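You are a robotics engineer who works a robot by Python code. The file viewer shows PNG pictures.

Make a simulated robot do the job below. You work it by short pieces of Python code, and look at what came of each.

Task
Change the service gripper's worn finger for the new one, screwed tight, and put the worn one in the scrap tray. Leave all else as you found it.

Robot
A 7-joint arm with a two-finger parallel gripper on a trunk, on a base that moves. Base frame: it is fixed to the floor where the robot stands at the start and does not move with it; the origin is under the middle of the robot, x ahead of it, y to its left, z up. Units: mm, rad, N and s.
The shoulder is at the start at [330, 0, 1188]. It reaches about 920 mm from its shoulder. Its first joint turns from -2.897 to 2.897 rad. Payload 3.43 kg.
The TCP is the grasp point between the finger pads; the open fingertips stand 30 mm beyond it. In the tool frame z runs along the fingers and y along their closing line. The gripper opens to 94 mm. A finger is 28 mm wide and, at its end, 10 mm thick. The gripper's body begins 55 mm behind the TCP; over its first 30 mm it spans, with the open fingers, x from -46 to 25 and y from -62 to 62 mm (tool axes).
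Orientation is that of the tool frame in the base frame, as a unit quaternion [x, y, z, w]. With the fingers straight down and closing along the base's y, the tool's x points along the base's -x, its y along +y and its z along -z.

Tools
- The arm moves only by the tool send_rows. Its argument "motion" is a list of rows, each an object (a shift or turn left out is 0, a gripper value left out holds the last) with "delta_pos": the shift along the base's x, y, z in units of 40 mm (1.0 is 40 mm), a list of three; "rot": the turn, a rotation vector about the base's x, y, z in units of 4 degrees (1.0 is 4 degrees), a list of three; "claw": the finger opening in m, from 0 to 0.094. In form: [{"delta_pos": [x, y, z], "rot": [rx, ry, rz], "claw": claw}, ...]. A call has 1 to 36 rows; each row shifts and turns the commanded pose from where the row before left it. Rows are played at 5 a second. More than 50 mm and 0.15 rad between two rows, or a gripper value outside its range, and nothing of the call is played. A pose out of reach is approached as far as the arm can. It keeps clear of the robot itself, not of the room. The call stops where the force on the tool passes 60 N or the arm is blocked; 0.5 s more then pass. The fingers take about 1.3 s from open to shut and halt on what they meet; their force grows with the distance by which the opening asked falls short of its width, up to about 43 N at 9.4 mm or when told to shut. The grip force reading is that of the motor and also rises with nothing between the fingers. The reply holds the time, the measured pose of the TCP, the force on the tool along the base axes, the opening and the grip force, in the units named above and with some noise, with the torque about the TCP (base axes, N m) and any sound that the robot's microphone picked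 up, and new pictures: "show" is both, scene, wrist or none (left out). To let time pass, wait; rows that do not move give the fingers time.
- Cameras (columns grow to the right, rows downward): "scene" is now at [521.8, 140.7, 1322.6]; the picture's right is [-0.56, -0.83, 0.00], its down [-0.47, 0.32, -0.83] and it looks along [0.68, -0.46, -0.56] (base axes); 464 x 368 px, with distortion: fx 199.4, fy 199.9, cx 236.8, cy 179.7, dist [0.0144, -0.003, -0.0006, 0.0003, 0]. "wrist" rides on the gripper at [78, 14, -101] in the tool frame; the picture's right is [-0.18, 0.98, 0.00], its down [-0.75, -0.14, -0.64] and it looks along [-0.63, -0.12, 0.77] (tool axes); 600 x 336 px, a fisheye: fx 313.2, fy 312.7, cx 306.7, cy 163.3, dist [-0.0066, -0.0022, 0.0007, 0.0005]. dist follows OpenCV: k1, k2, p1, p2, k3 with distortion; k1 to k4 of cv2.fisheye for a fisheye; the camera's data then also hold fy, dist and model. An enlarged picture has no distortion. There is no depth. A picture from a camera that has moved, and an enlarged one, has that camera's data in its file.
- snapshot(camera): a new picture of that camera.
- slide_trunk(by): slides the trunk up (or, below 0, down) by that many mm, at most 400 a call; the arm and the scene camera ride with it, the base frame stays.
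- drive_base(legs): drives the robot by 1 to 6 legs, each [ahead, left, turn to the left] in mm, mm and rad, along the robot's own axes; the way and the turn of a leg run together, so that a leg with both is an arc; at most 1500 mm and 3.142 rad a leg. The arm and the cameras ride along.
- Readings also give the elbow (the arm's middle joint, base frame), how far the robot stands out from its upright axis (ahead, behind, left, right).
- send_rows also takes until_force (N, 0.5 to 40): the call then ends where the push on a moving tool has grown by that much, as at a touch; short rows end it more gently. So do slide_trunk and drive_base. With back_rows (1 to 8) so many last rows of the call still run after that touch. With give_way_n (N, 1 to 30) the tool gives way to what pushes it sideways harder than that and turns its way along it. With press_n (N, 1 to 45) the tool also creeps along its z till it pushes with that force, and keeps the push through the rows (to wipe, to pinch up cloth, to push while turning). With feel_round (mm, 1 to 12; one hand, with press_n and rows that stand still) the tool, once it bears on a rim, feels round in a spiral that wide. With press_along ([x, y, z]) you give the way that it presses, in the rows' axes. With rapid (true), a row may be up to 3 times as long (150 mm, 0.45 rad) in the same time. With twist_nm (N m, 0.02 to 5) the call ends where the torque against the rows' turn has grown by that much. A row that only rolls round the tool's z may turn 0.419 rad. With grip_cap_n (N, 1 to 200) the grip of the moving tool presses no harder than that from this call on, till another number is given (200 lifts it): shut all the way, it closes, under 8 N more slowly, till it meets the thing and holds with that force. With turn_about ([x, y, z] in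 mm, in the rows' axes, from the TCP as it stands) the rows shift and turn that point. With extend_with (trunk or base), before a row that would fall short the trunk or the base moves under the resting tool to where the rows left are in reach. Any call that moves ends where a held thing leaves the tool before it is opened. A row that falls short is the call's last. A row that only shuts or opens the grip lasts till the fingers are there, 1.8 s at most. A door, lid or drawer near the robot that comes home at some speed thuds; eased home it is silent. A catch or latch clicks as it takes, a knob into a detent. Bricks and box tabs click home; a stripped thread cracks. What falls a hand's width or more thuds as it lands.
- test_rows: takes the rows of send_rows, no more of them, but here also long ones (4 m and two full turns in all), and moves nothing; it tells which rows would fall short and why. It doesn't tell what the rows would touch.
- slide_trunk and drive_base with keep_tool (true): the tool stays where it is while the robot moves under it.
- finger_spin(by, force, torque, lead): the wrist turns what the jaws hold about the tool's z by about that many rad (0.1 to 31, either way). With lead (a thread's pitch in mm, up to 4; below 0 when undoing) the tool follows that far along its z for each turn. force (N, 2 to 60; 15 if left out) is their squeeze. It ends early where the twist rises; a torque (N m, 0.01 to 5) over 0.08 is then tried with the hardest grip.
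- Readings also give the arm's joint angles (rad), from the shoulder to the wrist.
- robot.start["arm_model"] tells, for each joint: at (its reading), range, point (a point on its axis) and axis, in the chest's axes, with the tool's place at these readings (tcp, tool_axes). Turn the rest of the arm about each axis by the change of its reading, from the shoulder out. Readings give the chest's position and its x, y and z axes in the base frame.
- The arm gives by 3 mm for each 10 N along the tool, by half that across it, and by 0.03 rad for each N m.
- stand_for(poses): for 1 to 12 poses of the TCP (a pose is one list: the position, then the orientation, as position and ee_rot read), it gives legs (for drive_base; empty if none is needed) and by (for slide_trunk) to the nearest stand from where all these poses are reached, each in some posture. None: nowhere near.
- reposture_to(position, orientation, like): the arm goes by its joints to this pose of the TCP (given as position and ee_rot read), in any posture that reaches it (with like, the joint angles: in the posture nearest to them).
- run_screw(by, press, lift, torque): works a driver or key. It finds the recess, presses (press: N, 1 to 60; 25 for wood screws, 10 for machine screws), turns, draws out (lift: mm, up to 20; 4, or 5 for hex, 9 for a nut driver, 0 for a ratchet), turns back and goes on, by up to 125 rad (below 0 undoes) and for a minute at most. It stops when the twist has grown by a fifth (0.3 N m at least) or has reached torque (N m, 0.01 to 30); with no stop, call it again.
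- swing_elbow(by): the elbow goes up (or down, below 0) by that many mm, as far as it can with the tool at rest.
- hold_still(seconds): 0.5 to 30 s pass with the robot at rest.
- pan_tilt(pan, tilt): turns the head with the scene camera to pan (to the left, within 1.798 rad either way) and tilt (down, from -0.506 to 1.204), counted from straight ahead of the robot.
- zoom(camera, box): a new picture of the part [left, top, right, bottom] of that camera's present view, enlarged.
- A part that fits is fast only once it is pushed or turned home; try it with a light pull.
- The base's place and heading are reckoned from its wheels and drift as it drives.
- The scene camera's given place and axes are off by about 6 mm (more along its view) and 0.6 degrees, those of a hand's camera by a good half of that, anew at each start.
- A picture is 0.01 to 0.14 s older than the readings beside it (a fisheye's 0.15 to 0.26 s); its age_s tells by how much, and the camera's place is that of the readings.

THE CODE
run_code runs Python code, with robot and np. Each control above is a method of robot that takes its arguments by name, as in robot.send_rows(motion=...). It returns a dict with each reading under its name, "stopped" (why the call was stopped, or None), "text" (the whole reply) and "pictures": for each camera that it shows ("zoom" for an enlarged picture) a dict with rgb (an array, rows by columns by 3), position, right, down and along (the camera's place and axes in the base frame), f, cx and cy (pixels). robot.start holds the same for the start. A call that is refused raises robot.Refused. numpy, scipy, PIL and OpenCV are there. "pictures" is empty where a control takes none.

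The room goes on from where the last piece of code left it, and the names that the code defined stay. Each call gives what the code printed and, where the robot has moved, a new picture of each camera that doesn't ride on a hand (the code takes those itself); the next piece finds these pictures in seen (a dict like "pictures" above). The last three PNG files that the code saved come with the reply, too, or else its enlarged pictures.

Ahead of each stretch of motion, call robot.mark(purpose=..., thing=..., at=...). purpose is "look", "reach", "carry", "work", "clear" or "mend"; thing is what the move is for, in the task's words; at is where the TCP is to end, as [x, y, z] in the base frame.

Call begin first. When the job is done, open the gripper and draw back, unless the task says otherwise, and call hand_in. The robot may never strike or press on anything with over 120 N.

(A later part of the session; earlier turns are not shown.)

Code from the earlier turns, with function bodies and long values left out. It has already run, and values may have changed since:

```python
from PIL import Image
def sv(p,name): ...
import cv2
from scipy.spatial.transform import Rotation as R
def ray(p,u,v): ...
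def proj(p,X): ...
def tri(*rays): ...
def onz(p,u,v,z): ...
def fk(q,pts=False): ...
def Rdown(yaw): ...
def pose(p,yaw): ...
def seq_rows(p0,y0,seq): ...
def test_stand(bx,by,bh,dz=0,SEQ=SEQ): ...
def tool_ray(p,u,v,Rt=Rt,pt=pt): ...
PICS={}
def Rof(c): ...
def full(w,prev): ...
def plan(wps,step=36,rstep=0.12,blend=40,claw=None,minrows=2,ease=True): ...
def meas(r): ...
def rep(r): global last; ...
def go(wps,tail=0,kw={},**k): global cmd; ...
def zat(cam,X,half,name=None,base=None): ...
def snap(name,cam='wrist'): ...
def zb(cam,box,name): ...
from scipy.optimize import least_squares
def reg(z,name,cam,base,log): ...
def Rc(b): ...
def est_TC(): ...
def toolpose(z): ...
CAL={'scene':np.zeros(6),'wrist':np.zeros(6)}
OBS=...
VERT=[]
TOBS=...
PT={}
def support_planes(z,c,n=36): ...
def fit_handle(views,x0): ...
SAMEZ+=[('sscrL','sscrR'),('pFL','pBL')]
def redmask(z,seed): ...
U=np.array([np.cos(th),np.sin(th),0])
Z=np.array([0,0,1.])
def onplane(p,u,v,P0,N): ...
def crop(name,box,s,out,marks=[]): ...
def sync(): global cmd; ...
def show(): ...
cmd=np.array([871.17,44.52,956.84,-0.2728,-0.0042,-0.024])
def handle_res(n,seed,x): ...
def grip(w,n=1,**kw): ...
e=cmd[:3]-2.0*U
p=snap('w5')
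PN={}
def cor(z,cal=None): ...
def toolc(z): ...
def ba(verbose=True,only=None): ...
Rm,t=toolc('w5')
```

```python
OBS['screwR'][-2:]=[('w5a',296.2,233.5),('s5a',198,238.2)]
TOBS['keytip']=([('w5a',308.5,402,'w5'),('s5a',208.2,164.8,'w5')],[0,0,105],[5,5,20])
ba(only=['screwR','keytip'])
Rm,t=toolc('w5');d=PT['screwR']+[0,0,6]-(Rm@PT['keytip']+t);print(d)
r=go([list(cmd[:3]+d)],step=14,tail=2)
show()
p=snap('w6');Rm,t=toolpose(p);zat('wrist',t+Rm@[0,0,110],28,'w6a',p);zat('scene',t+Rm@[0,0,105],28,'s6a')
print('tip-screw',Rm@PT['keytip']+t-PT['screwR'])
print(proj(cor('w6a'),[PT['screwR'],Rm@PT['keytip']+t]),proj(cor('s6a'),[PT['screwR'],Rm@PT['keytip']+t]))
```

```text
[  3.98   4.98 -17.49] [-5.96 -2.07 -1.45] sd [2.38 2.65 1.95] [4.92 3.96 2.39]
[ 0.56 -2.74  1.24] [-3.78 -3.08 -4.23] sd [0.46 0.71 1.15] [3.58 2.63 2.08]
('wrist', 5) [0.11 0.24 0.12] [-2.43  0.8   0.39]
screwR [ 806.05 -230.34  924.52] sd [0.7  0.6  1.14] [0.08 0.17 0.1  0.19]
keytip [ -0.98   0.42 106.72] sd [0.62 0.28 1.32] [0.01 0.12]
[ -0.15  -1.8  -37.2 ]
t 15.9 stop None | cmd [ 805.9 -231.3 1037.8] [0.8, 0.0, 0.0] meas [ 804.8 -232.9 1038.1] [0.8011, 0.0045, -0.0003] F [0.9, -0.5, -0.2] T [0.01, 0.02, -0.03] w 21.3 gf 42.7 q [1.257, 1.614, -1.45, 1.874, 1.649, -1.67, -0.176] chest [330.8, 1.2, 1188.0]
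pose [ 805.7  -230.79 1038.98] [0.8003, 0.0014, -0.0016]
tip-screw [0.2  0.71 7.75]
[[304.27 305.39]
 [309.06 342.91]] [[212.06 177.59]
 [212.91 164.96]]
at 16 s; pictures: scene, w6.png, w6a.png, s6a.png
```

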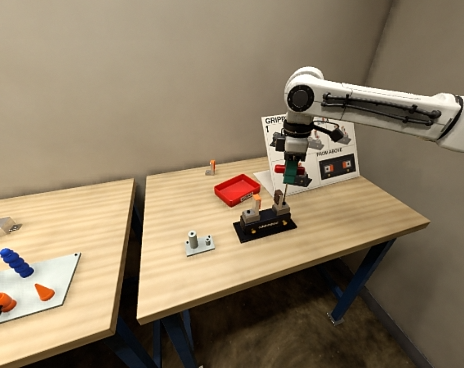

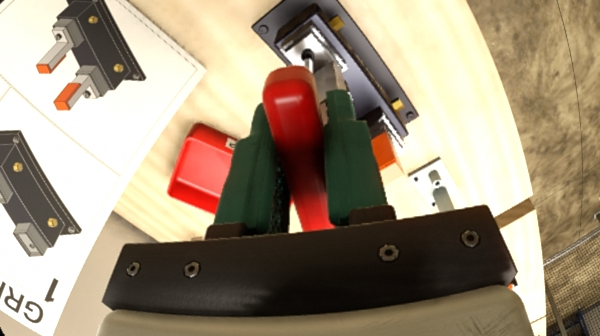

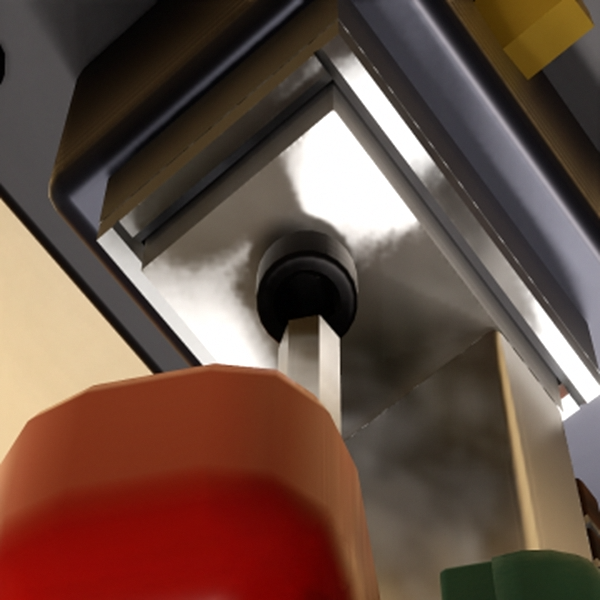

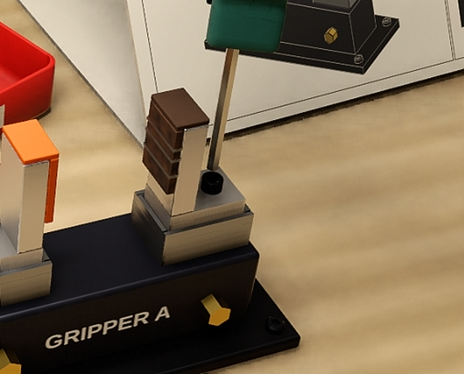

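```python
import os,glob
print(sorted(os.listdir('.'))[:20])
zn=cor('Znew')
A=onz(zn,148,291,839);B_=onz(zn,256,293.5,839);print(A,B_,np.linalg.norm(A-B_))
N=np.cross(B_-A,Z)
for u,v in [(146,262),(254,265),(219,264),(211,142),(246,143)]: print(onplane(zn,u,v,A,N))
f=sorted(glob.glob('**/008_zoom.png',recursive=True));print(f)
if f: Image.open(f[0]).crop((350,50,410,115)).resize((600,650),Image.BICUBIC).save('a.png')
```

```text
['.link', '.mark', '.new', '.shown', 'a.png', 'b.png', 'c.png', 'now.json', 'pics', 'printed.txt', 's1a.png', 's1b.png', 's1c.png', 's2a.png', 's4a.png', 's5a.png', 's6a.png', 'w.png', 'w1.png', 'w1a.png']
[1197.7  -152.48  839.  ] [1174.7  -183.55  839.  ] 38.661499482372044
[1197.46 -152.8   851.29]
[1174.65 -183.61  851.06]
[1182.04 -173.64  851.15]
[1181.48 -174.38  900.76]
[1174.34 -184.04  900.66]
['pics/008_zoom.png']
at 16 s; pictures: a.png
```

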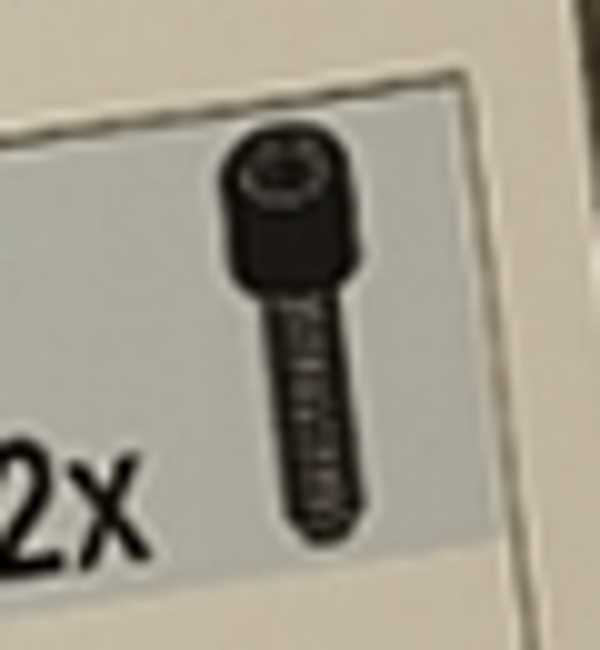

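```python
SCREWCMD=cmd.copy()
robot.mark(purpose='work',thing="worn finger's screw",at=[806,-231,1036])
r=robot.run_screw(by=-46,press=10,lift=5)
print(r['text']);rep(r);show()
p=snap('w7');zat('wrist',PT['screwR'],28,'w7a',p);zat('scene',PT['screwR'],20,'s7a')
```

```text
clock: 73.9
position: [804.7, -230.7, 1037.3]
ee_rot: [0.986, -0.166, 0.007, 0.0]
ft_force: [-0.6, 0.1, -1.2]
ft_torque: [0.02, -0.01, 0.03]
width: 21.3
gripper_force: 43.0
joint angles: [1.246, 1.506, -1.365, 1.892, 1.566, -1.778, -2.171]
elbow: [480.8, -336.9, 1170.9]
trunk travel left (down, up): [-384.0, 226.0]
robot x, y, heading: [-0.6, -1.2, -0.005]
stands out: [898.0, 450.0, 290.0, 415.0]
chest position: [330.7, -0.5, 1187.4]
chest axes: [[1.0, 0.0, -0.0002], [0.0, 1.0, 0.0001], [0.0002, -0.0001, 1.0]]
head pan, tilt: [-0.599, 0.599]
turned: -9.163
t 73.9 stop None | cmd [ 805.9 -231.3 1037.8] [0.8, 0.0, 0.0] meas [ 804.7 -230.7 1037.3] [2.808, -0.0023, -0.0138] F [-0.6, 0.1, -1.2] T [0.02, -0.01, 0.03] w 21.3 gf 43.0 q [1.246, 1.506, -1.365, 1.892, 1.566, -1.778, -2.171] chest [330.7, -0.5, 1187.4]
pose [ 805.15 -230.38 1036.88] [2.8068, -0.0005, -0.0133]
at 74 s; pictures: scene, w7.png, w7a.png, s7a.png
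```

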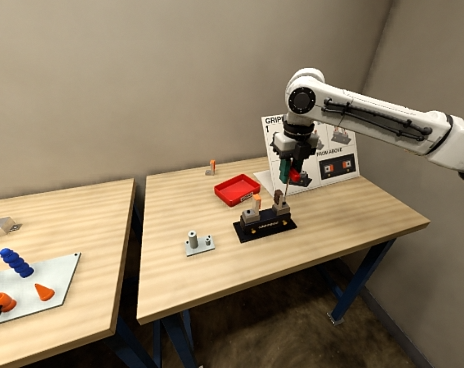

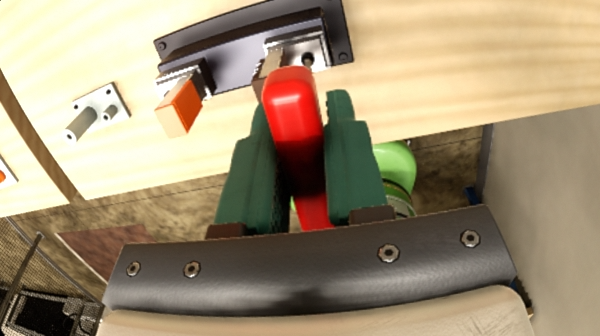

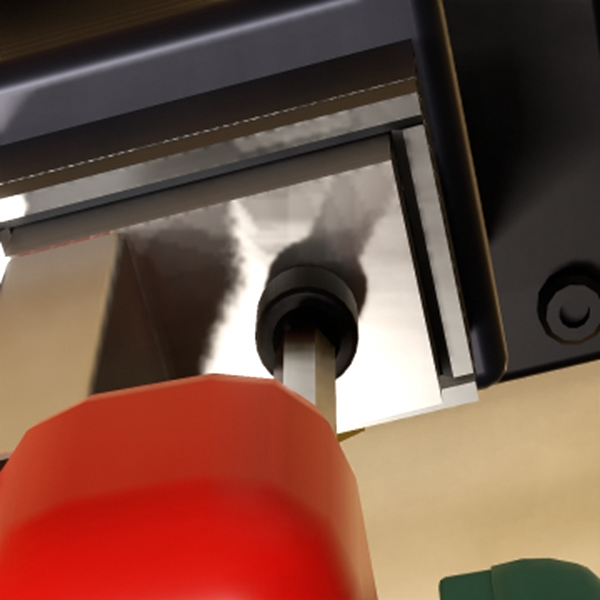

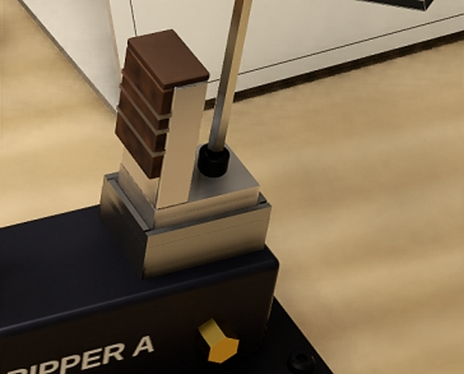

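```python
def headview(name,hs=(0,2,4,6,8,10)):
    z=zat('scene',PT['screwR'],20,name)
    c=proj(cor(z),PT['screwR'])[0].astype(int)
    side=np.cross(Z,PT['screwR']-z['position']);side/=np.linalg.norm(side)
    crop(name,(c[0]-45,c[1]-55,c[0]+45,c[1]+35),7,name+'.png',np.r_[proj(cor(z),[PT['screwR']+Z*k for k in hs]),proj(cor(z),[PT['screwR']+Z*k-5*side for k in hs])])
def headbottom(name):
    # height of the head from the lowest point of its dark outline, along the screw's near side
    from scipy.ndimage import map_coordinates
    z=cor(name);n=z['position']-PT['screwR'];n[2]=0;n/=np.linalg.norm(n)
    ks=np.arange(-10,16,0.5);uv=proj(z,[PT['screwR']+5*n+Z*k for k in ks])
    return dict(zip(ks.tolist(),map_coordinates(np.asarray(z['rgb']).astype(float).mean(2),[uv[:,1],uv[:,0]],order=1).round().astype(int).tolist()))
print(headbottom('s5a'));print(headbottom('s7a'))
cmd[3]=2.8;sync()
def reset_key(rise,yaw=0.71):
    Rm=Rdown(yaw).as_matrix();e=PT['screwR']+[0,0,rise+4.5]-Rm@PT['keytip']
    go([list(e)+[yaw,0,0]],rstep=0.145,tail=1);m=show()
    print('tip-screw',Rof(m).apply(PT['keytip'])+m[:3]-PT['screwR'])
reset_key(1.5)
p=snap('w8');zat('wrist',PT['screwR'],28,'w8a',p);headview('s8a')
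```

```text
{-10.0: 75, -9.5: 73, -9.0: 72, -8.5: 70, -8.0: 67, -7.5: 63, -7.0: 63, -6.5: 69, -6.0: 41, -5.5: 13, -5.0: 1, -4.5: 2, -4.0: 2, -3.5: 2, -3.0: 2, -2.5: 1, -2.0: 2, -1.5: 2, -1.0: 3, -0.5: 1, 0.0: 15, 0.5: 17, 1.0: 8, 1.5: 2, 2.0: 3, 2.5: 2, 3.0: 1, 3.5: 0, 4.0: 0, 4.5: 0, 5.0: 1, 5.5: 3, 6.0: 13, 6.5: 15, 7.0: 8, 7.5: 17, 8.0: 71, 8.5: 132, 9.0: 124, 9.5: 119, 10.0: 123, 10.5: 133, 11.0: 143, 11.5: 142, 12.0: 143, 12.5: 145, 13.0: 146, 13.5: 146, 14.0: 146, 14.5: 147, 15.0: 144, 15.5: 144}
{-10.0: 61, -9.5: 59, -9.0: 56, -8.5: 53, -8.0: 50, -7.5: 48, -7.0: 46, -6.5: 44, -6.0: 45, -5.5: 31, -5.0: 4, -4.5: 2, -4.0: 3, -3.5: 3, -3.0: 3, -2.5: 4, -2.0: 3, -1.5: 2, -1.0: 3, -0.5: 3, 0.0: 3, 0.5: 2, 1.0: 6, 1.5: 16, 2.0: 8, 2.5: 3, 3.0: 2, 3.5: 0, 4.0: 0, 4.5: 0, 5.0: 0, 5.5: 9, 6.0: 22, 6.5: 24, 7.0: 25, 7.5: 32, 8.0: 35, 8.5: 37, 9.0: 42, 9.5: 45, 10.0: 45, 10.5: 48, 11.0: 53, 11.5: 55, 12.0: 58, 12.5: 63, 13.0: 64, 13.5: 68, 14.0: 71, 14.5: 71, 15.0: 70, 15.5: 74}
t 77.6 stop None | cmd [ 805.6 -231.3 1037.2] [0.71, 0.0, 0.0] meas [ 804.5 -231.  1036.7] [0.7086, 0.0007, -0.0019] F [1.1, -0.3, 0.3] T [0.0, -0.02, -0.04] w 21.3 gf 42.9 q [1.257, 1.595, -1.436, 1.878, 1.635, -1.691, -0.082] chest [330.9, 0.3, 1186.3]
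pose [ 803.5  -231.85 1037.73] [0.7093, 0.0012, 0.0004]
tip-screw [-2.13 -0.42  6.49]
at 78 s; pictures: scene, w8.png, w8a.png, s8a.png
```

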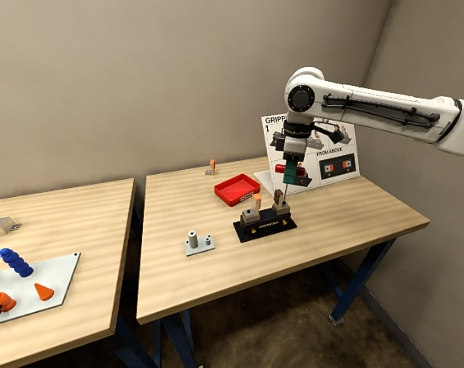

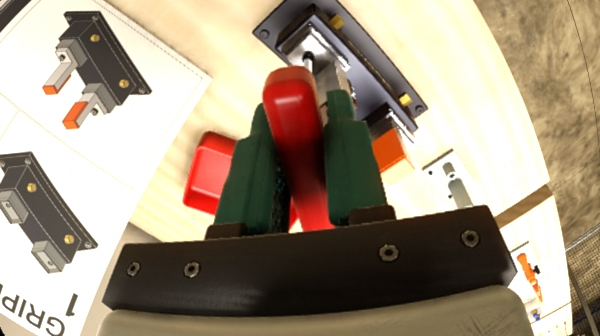

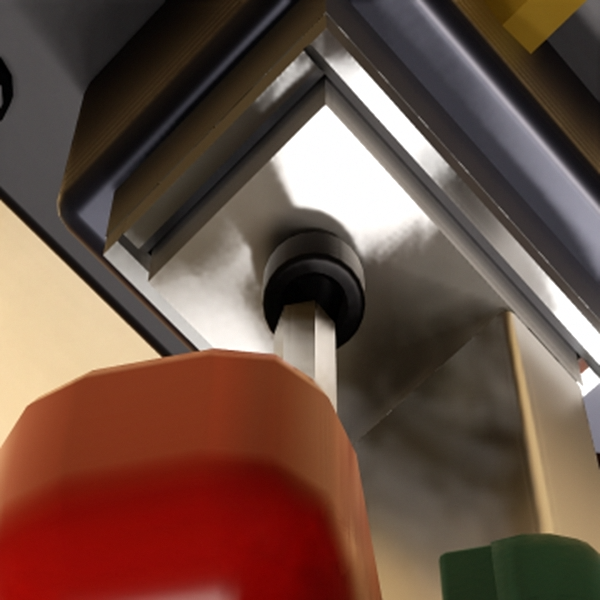

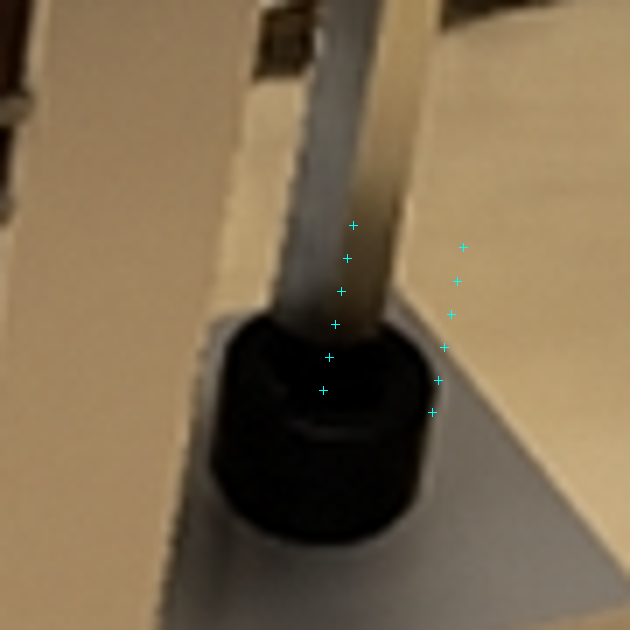

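```python
TURN=[-9.163]
r=robot.run_screw(by=-37,press=10,lift=5)
print(r['text'].split('head pan')[1]);rep(r);show();TURN.append(r['turned'])
p=snap('w9');zat('wrist',PT['screwR'],28,'w9a',p);headview('s9a')
```

```text
, tilt: [-0.599, 0.599]
turned: -5.114
t 125.9 stop None | cmd [ 805.6 -231.3 1037.2] [0.71, 0.0, 0.0] meas [ 803.8 -230.5 1039.1] [2.9231, -0.0013, -0.0119] F [0.5, 0.0, -0.3] T [0.02, 0.02, 0.0] w 21.3 gf 43.1 q [1.243, 1.501, -1.344, 1.888, 1.566, -1.799, -2.29] chest [329.9, 0.2, 1183.1]
pose [ 803.34 -229.33 1039.16] [2.9238, 0.0009, -0.012]
at 126 s; pictures: scene, w9.png, w9a.png, s9a.png
```

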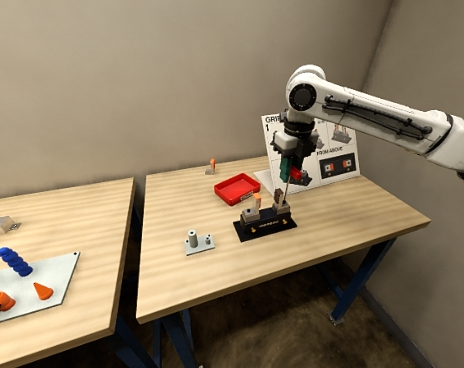

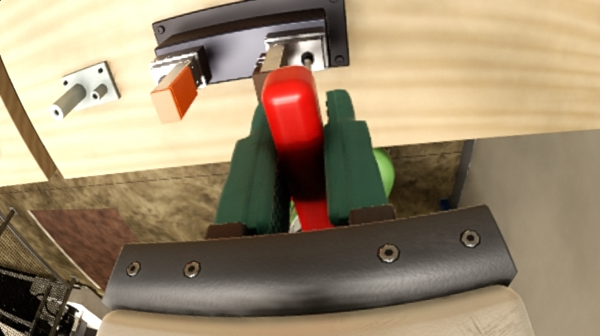

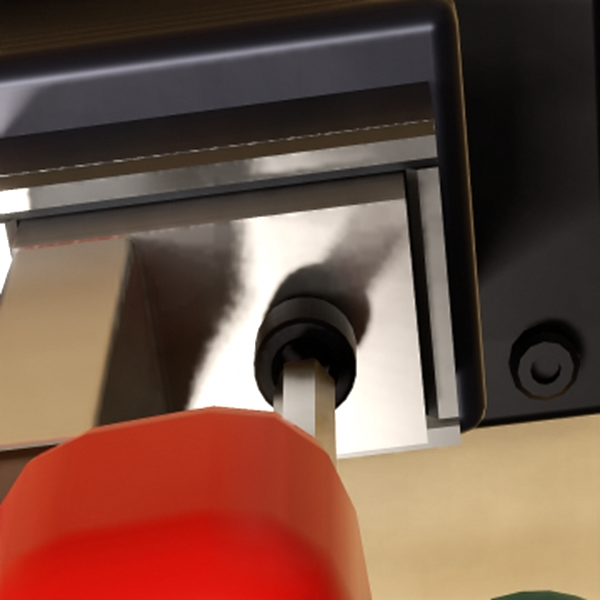

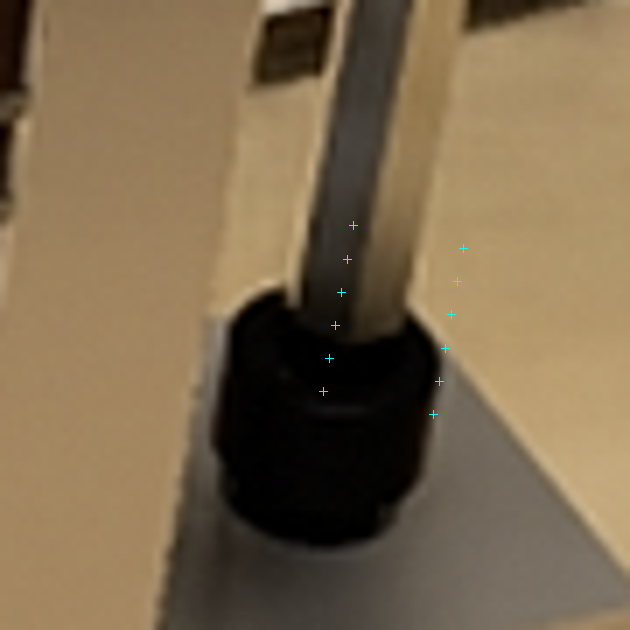

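```python
cmd[3]=2.9;sync();m=meas(last);cmd=(cmd+m)/2;print(cmd, Rof(cmd).apply(PT['keytip'])+cmd[:3]-PT['screwR'])
def rowto(a,b):
    return dict(delta_pos=[float(x) for x in (b[:3]-a[:3])/40],rot=[float(x) for x in np.degrees((Rof(b)*Rof(a).inv()).as_rotvec())/4])
def rolls(a,mx=0.40):
    n=int(np.ceil(abs(a)/mx))+1;w=np.ones(n);w[0]=w[-1]=0.5
    return [dict(rot=[0,0,float(np.degrees(a*x/w.sum())/4)]) for x in w]
def look(tag,rise):
    p=snap('w'+tag);z=zat('wrist',PT['screwR']+Z*rise,25,'w'+tag+'a',p);headview('s'+tag+'a')
    Rm,t=toolpose(p);tip=Rm@PT['keytip']+t;h=tip[2]-PT['screwR'][2]-rise
    uv=proj(cor(z),[tip,tip-Z*h]);print('tip above head',h,'tip px, aim px',uv,'px/mm',z['f']/np.linalg.norm(tip-z['position']))
    im=(255*(np.asarray(z['rgb'])/255.)**0.55).astype(np.uint8).copy()
    a=np.linspace(0,2*np.pi,24,endpoint=False)
    for u,v in proj(cor(z),[tip-Z*h+5*np.array([np.cos(x),np.sin(x),0]) for x in a]): cv2.circle(im,(int(round(u)),int(round(v))),1,(0,255,255),-1)
    Image.fromarray(im[150:450,150:450]).resize((750,750),Image.BICUBIC).save('w'+tag+'a.png')
    return z,tip-Z*h
y1=cmd[3]-4*np.pi/3-0.04
e=np.r_[PT['screwR']+[0,0,2.3+5]-Rdown(y1).apply(PT['keytip']),cmd[3]-0.14,0,0]
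rows=[rowto(cmd,e)]+rolls(y1-e[3])+[{}]*2
rows=[x if x else dict(delta_pos=[0,0,0]) for x in rows]
print(robot.test_rows(motion=rows)['text'])
r=robot.send_rows(motion=rows);cmd=e.copy();cmd[3]=y1;rep(r);show()
z,aim=look('10',2.3)
```

```text
[ 803.57 -229.92 1039.13    2.92   -0.     -0.01] [-2.25  0.2   7.89]
every row is in reach
t 128.9 stop None | cmd [ 805.4 -229.5 1038.5] [-1.3053, 0.0, 0.0] meas [ 807.7 -230.4 1038.6] [-1.3042, -0.002, 0.004] F [0.6, 0.8, 0.2] T [-0.02, -0.01, 0.0] w 21.3 gf 42.6 q [1.253, 1.738, -1.548, 1.864, 1.738, -1.548, 1.913] chest [329.9, 0.2, 1182.9]
pose [ 807.7  -230.45 1038.36] [-1.3037, -0.0024, 0.0044]
tip above head 4.820890025196786 tip px, aim px [[324.11 357.18]
 [324.37 337.33]] px/mm 10.06366367882548
at 129 s; pictures: scene, w10.png, s10a.png, w10a.png
```

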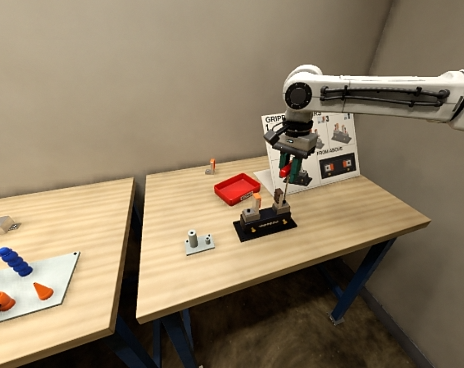

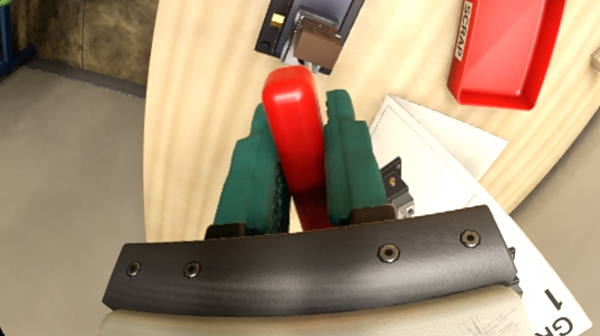

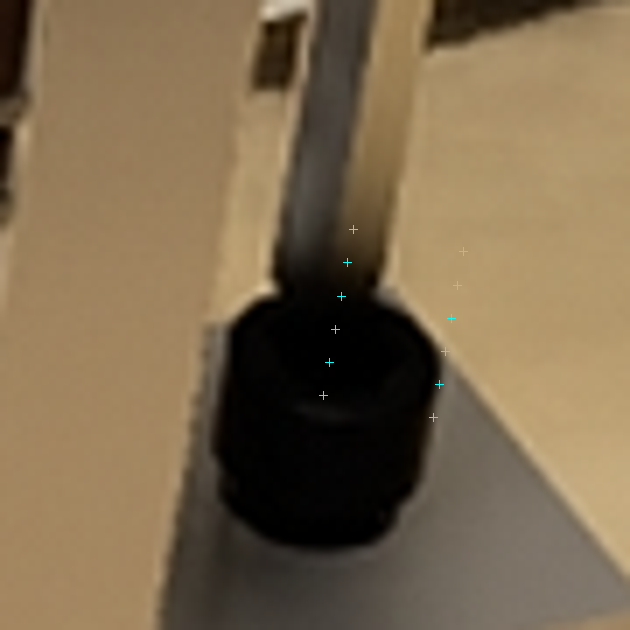

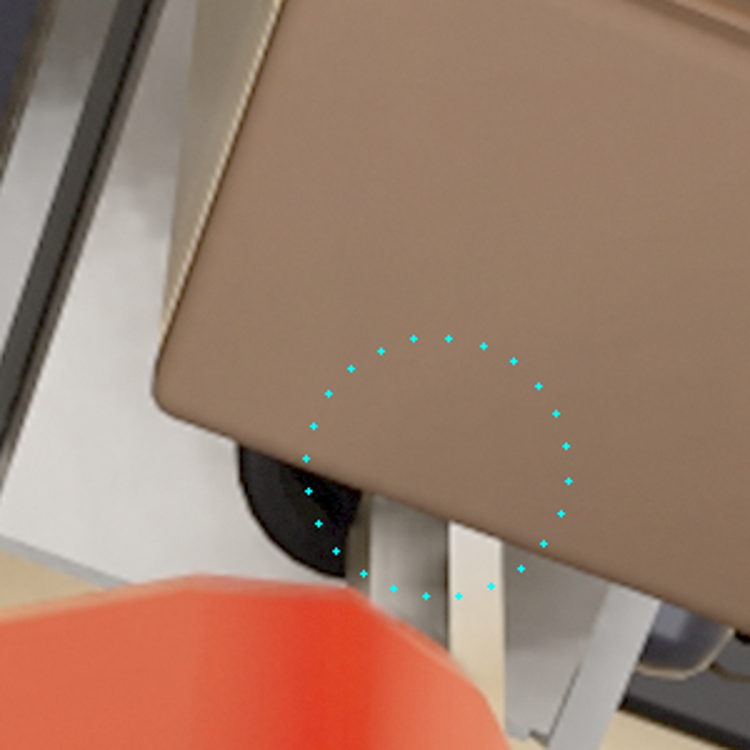

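```python
ST=dict(delta_pos=[0,0,0])
def sh(d,n=1): return [dict(delta_pos=[float(x)/40/n for x in d])]*n
r=robot.send_rows(motion=sh([-2.1,1.1,-2.5])+[ST]);cmd[:3]+=[-2.1,1.1,-2.5];rep(r);show()
z,aim=look('11',2.3)
```

```text
t 129.4 stop None | cmd [ 803.3 -228.4 1036. ] [-1.3053, 0.0, 0.0] meas [ 804.8 -230.1 1037.4] [-1.3026, -0.0032, 0.0024] F [0.2, 0.0, -0.8] T [0.0, 0.01, -0.01] w 21.3 gf 43.1 q [1.258, 1.735, -1.55, 1.878, 1.733, -1.545, 1.92] chest [329.9, 0.2, 1182.9]
pose [ 806.36 -229.03 1035.05] [-1.3017, -0.0022, 0.0035]
tip above head 1.5077067491643676 tip px, aim px [[309.15 324.84]
 [309.21 318.56]] px/mm 10.063195384018192
at 129 s; pictures: scene, w11.png, s11a.png, w11a.png
```

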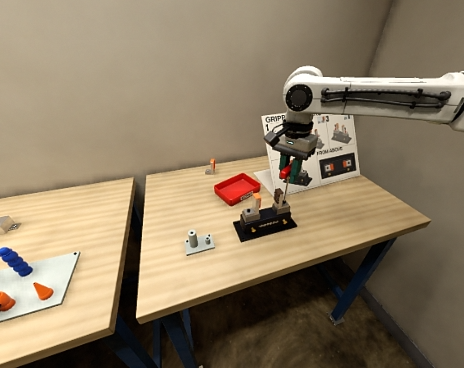

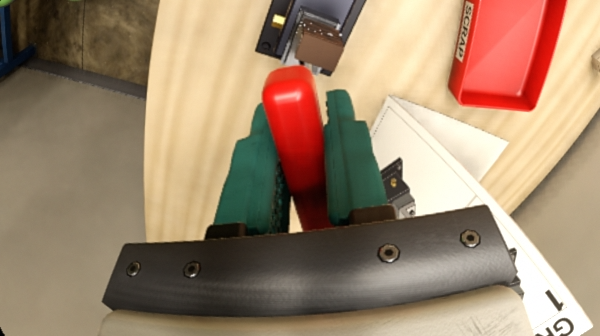

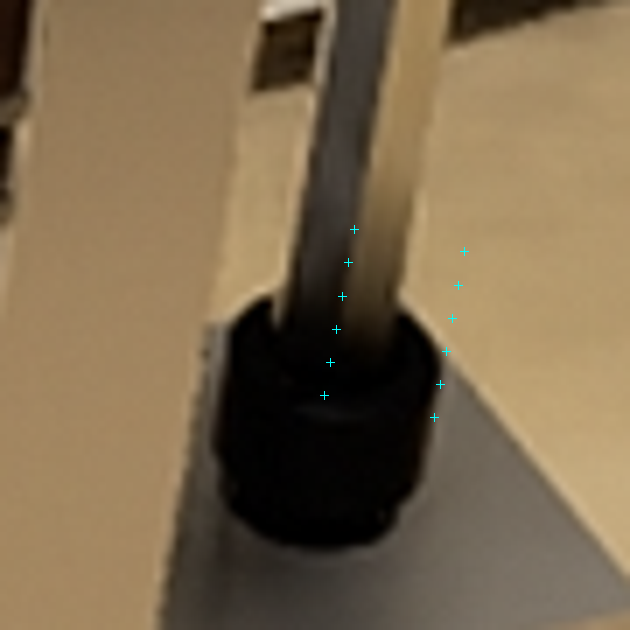

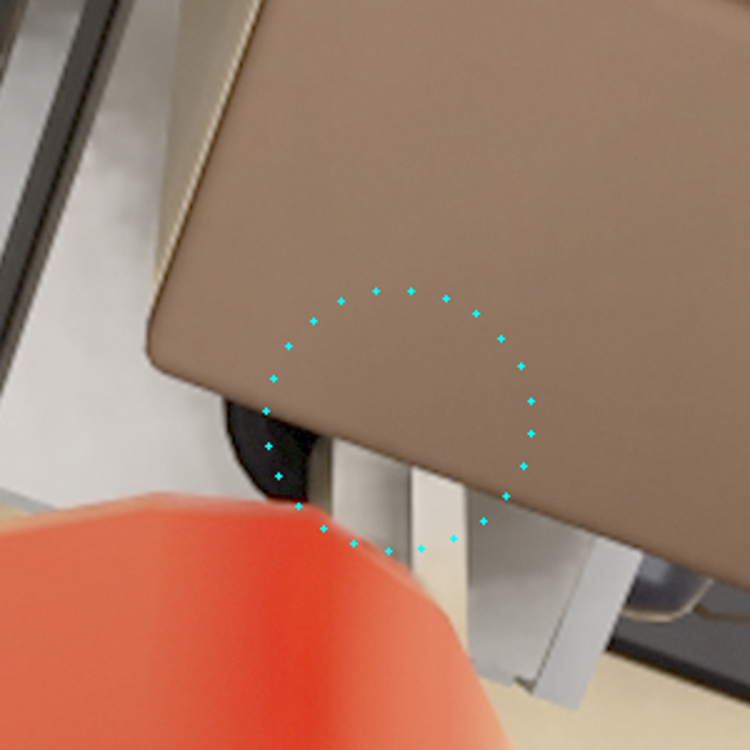

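```python
show();z,aim=look('12',2.3)
```

```text
pose [ 806.36 -229.03 1035.05] [-1.3017, -0.0022, 0.0035]
tip above head 1.5077067491643676 tip px, aim px [[309.15 324.84]
 [309.21 318.56]] px/mm 10.063195384018192
at 129 s; pictures: w12.png, s12a.png, w12a.png
```

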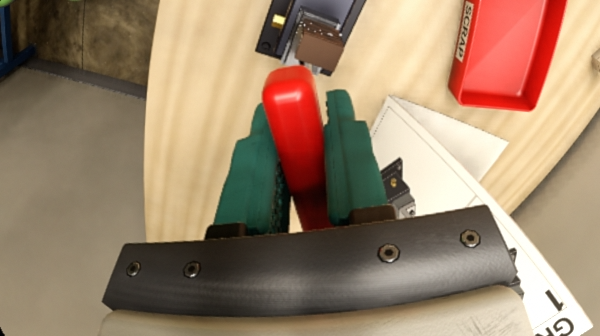

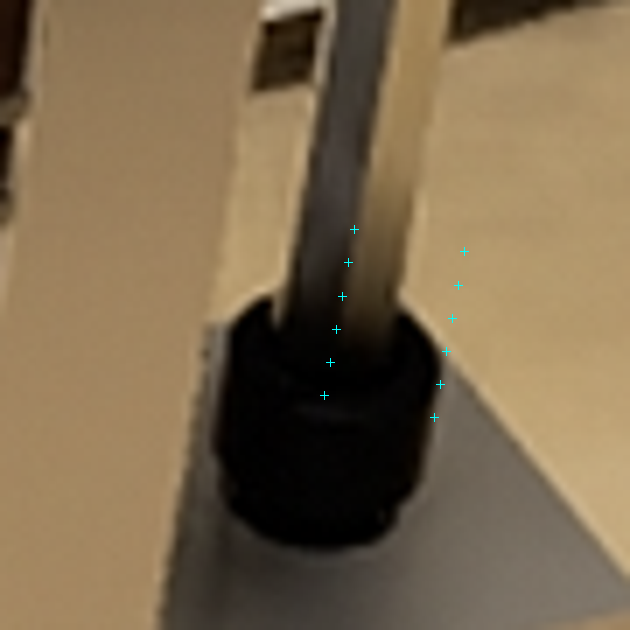

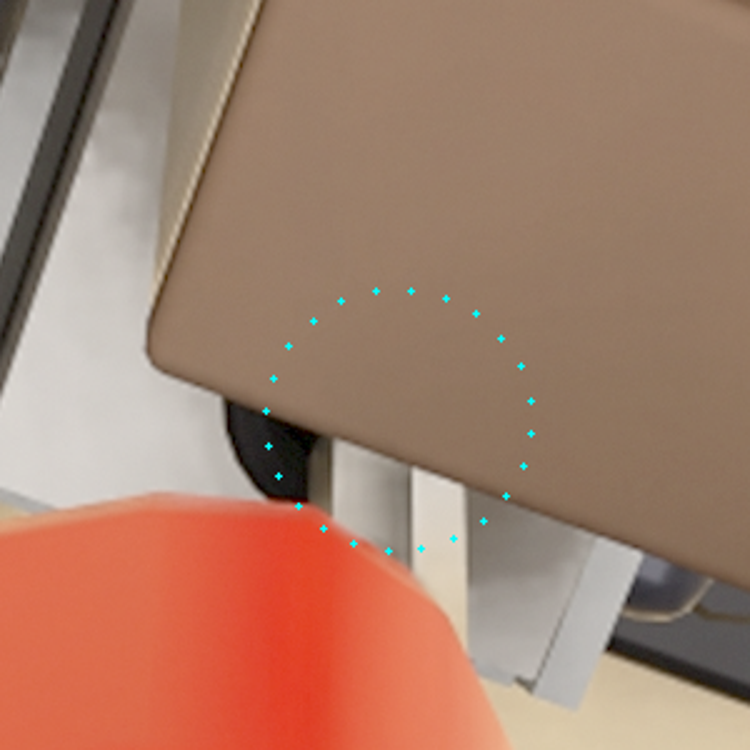

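```python
r=robot.send_rows(motion=[ST]*7,press_n=6);rep(r);print(r['text'].split('head pan')[1]);show()
z,aim=look('13',2.3)
```

```text
t 131.0 stop None | cmd [ 803.3 -228.4 1036. ] [-1.3053, 0.0, 0.0] meas [ 805.1 -229.7 1032.3] [-1.3014, -0.002, 0.004] F [-1.4, 0.2, 5.6] T [0.05, 0.1, 0.0] w 21.3 gf 43.3 q [1.257, 1.728, -1.555, 1.874, 1.728, -1.543, 1.918] chest [329.7, 0.3, 1183.0]
, tilt: [-0.599, 0.599]
pose [ 806.22 -229.66 1032.3 ] [-1.3007, -0.0017, 0.0046]
tip above head -1.2483503930796358 tip px, aim px [[308.79 324.51]
 [308.73 329.75]] px/mm 10.063024611259436
at 131 s; pictures: scene, w13.png, s13a.png, w13a.png
```

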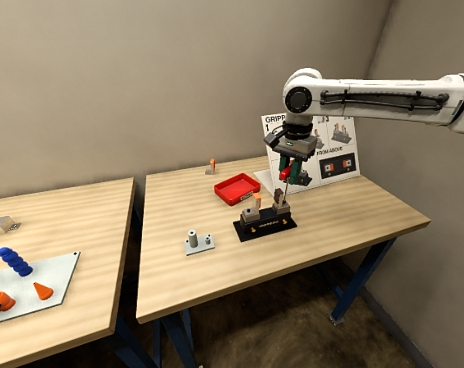

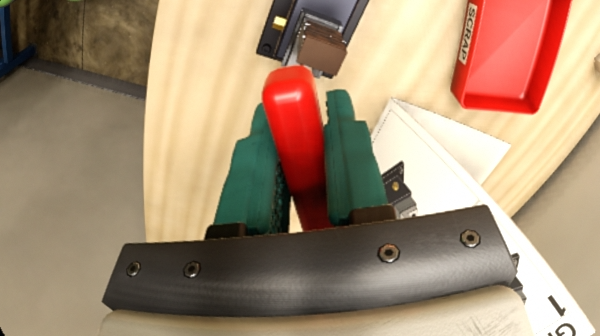

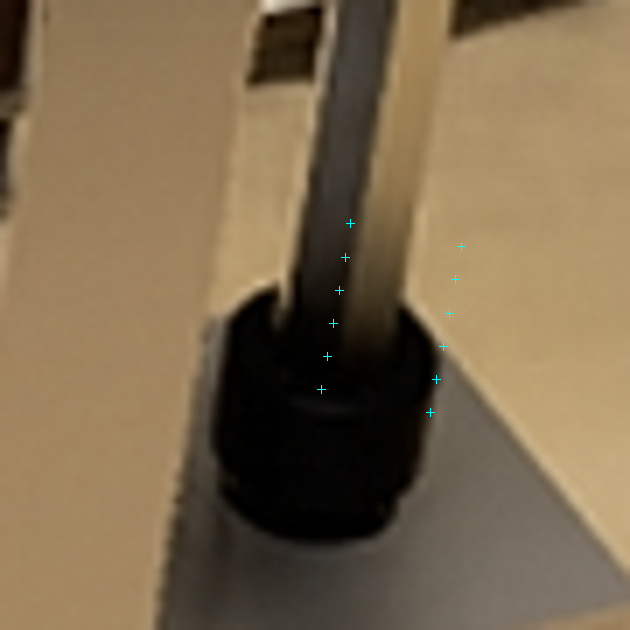

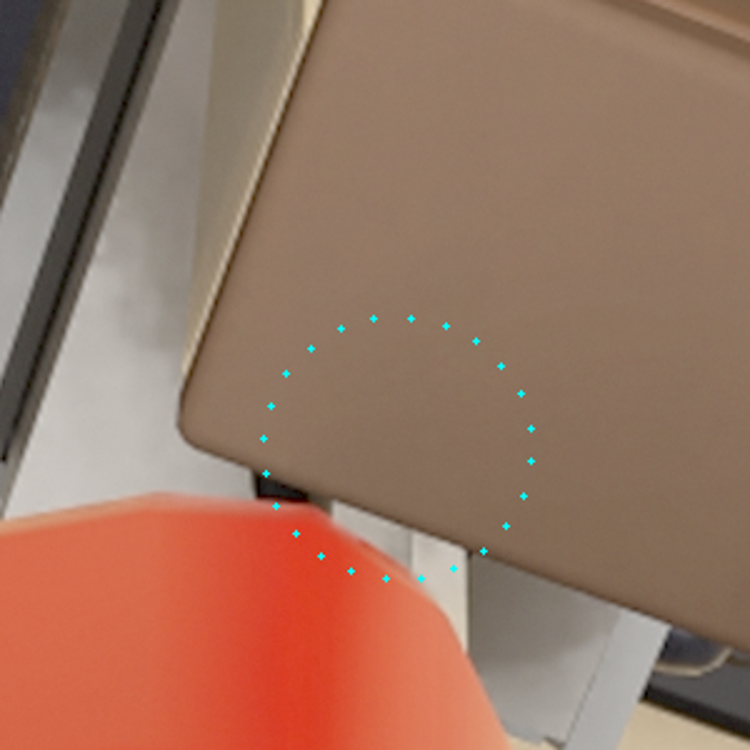

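```python
def rise_of(name):
    from scipy.ndimage import map_coordinates
    z=cor(name);g=np.asarray(z['rgb']).astype(float).mean(2)
    ref=cor('s7a');gr=np.asarray(ref['rgb']).astype(np.float32).mean(2)
    # picture offset from the carriage's front corner region
    Pc=PT['fFo']+[0,0,-14];a=proj(ref,Pc)[0];b=proj(z,Pc)[0]
    T=cv2.getRectSubPix(gr,(70,60),tuple(map(float,a)));S=cv2.getRectSubPix(g.astype(np.float32),(82,72),tuple(map(float,b)))
    up=lambda x:cv2.resize(x,None,fx=5,fy=5,interpolation=cv2.INTER_CUBIC)
    mm=cv2.matchTemplate(up(S),up(T),cv2.TM_CCOEFF_NORMED);off=np.array(cv2.minMaxLoc(mm)[3])/5-6
    n=z['position']-PT['screwR'];n[2]=0;n/=np.linalg.norm(n);s=np.cross(Z,n)
    out=[]
    for ang in (0.65,0.8):
        ks=np.arange(-1,16,0.05);uv=proj(z,[PT['screwR']+4.8*(-n*np.cos(ang)+sg*s*np.sin(ang))+Z*k for sg in (1,-1) for k in ks])+off
        for v in map_coordinates(g,[uv[:,1],uv[:,0]],order=1).reshape(2,-1): out.append(ks[np.argmax(v>55)])
    return np.round(out,2),round(float(np.mean(out)),2),off
for n in ('s7a','s8a','s9a','s13a'): print(n,rise_of(n))
r=robot.send_rows(motion=[dict(rot=[0,0,2.0])]*2+rolls(4.55-0.279)+[ST]*2,press_n=6);cmd[3]+=4.55;rep(r);print(r['text'].split('head pan')[1]);show()
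z,aim=look('14',3.0);print(rise_of('s14a'))
```

```text
s7a (array([1.1, 0.9, 1.1, 0.9]), 1.0, array([0., 0.]))
s8a (array([1.15, 1.2 , 1.15, 0.9 ]), 1.1, array([ 0.2, -0.2]))
s9a (array([2.35, 2.1 , 2.3 , 2.05]), 2.2, array([ 0.2, -0.4]))
s13a (array([2.6 , 2.05, 2.45, 2.05]), 2.29, array([ 0.2, -0.4]))
t 134.9 stop None | cmd [ 803.3 -228.4 1036. ] [3.2447, 0.0, 0.0] meas [ 806.4 -232.3 1033.4] [3.2416, 0.0001, -0.002] F [1.1, -1.0, 4.8] T [0.0, -0.09, -0.02] w 21.3 gf 42.9 q [1.239, 1.504, -1.361, 1.878, 1.569, -1.787, -2.609] chest [329.8, 0.3, 1183.0]
, tilt: [-0.599, 0.599]
pose [ 804.64 -230.86 1032.03] [3.24, 0.0005, -0.0036]
tip above head -2.2036300795439274 tip px, aim px [[316.42 332.81]
 [316.39 341.99]] px/mm 10.06431369403476
(array([1.3 , 2.95, 2.95, 2.85]), 2.51, array([ 0.2, -0.2]))
at 135 s; pictures: scene, w14.png, s14a.png, w14a.png
```

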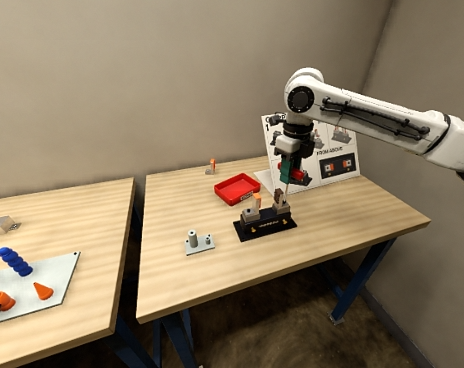

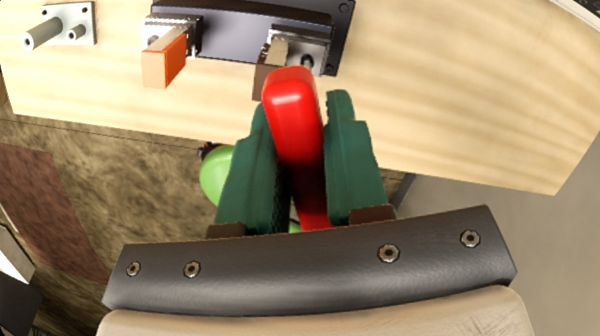

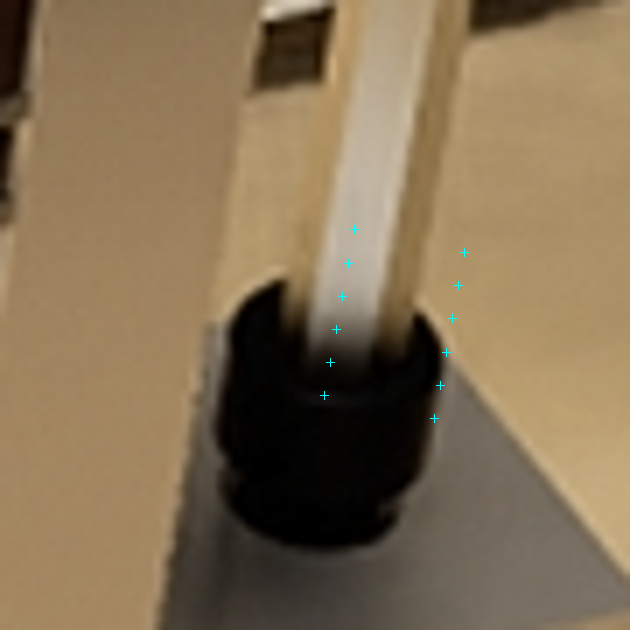

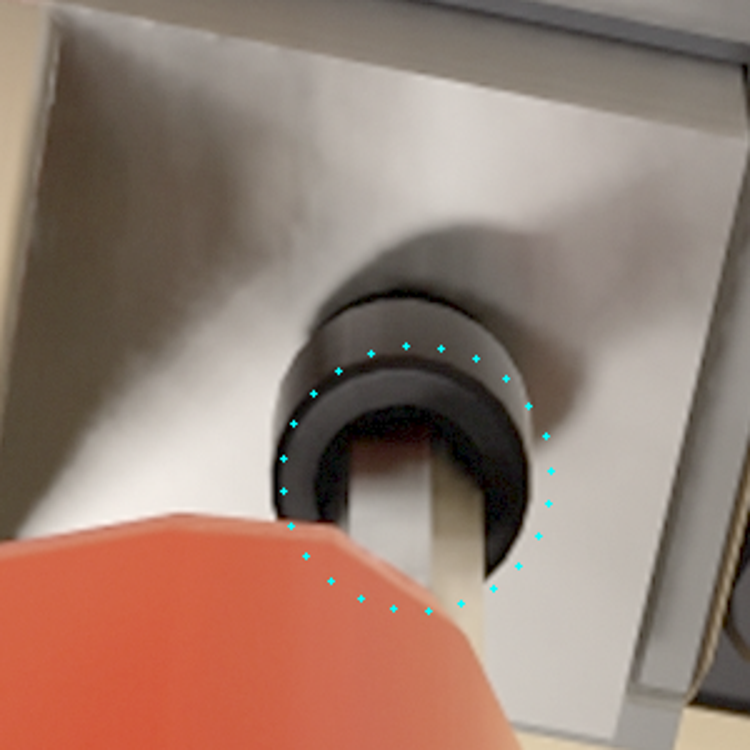

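```python
SK=5*np.pi/3+0.04
def stroke(sign,tag,press=6,lift=8,**kw):
    r=robot.send_rows(motion=sh([0,0,lift],2)+[ST]+rolls(-sign*SK)+[ST]);zl=r['position'][2]
    assert not r['stopped'],r['text']
    r=robot.send_rows(motion=[ST]*5+[dict(rot=[0,0,2.0*sign])]*2+rolls(sign*(SK-0.279))+[ST]*2,press_n=press,**kw);rep(r)
    ex=r['text'].split('head pan')[1].split('\n')[1:]
    headview('s'+tag+'a');ro=rise_of('s'+tag+'a');print('lifted z',zl,'rise',ro,ex);return float(np.median(ro[0])),r
prev=2.95
for k in range(3):
    h_,r=stroke(1,str(15+k))
    if r['stopped'] or h_-prev<0.4: break
    prev=h_
z,aim=look('17',h_)
```

```text
t 144.3 stop None | cmd [ 803.3 -228.4 1036. ] [3.2447, 0.0, 0.0] meas [ 803.1 -229.9 1033.5] [3.2416, -0.0073, -0.0144] F [2.7, -0.7, 4.4] T [-0.05, -0.38, 0.04] w 21.3 gf 42.8 q [1.239, 1.482, -1.339, 1.895, 1.543, -1.813, -2.602] chest [329.4, -0.3, 1182.8]
lifted z 1039.0 rise (array([2.15, 3.75, 3.75, 3.65]), 3.33, array([ 0. , -0.2])) []
t 153.8 stop None | cmd [ 803.3 -228.4 1036. ] [3.2447, 0.0, 0.0] meas [ 804.7 -230.3 1038.1] [3.2436, -0.0042, 0.0038] F [0.1, -0.1, 4.8] T [-0.03, -0.02, 0.0] w 21.3 gf 42.7 q [1.234, 1.508, -1.346, 1.876, 1.578, -1.81, -2.606] chest [330.8, -0.4, 1181.4]
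lifted z 1039.6 rise (array([-1.  ,  4.25, -0.4 ,  4.2 ]), 1.76, array([ 0.2, -0.2])) []
tip above head 5.345711182872696 tip px, aim px [[308.53 373.77]
 [308.45 351.79]] px/mm 10.062954211029231
at 154 s; pictures: scene, w17.png, s17a.png, w17a.png
```

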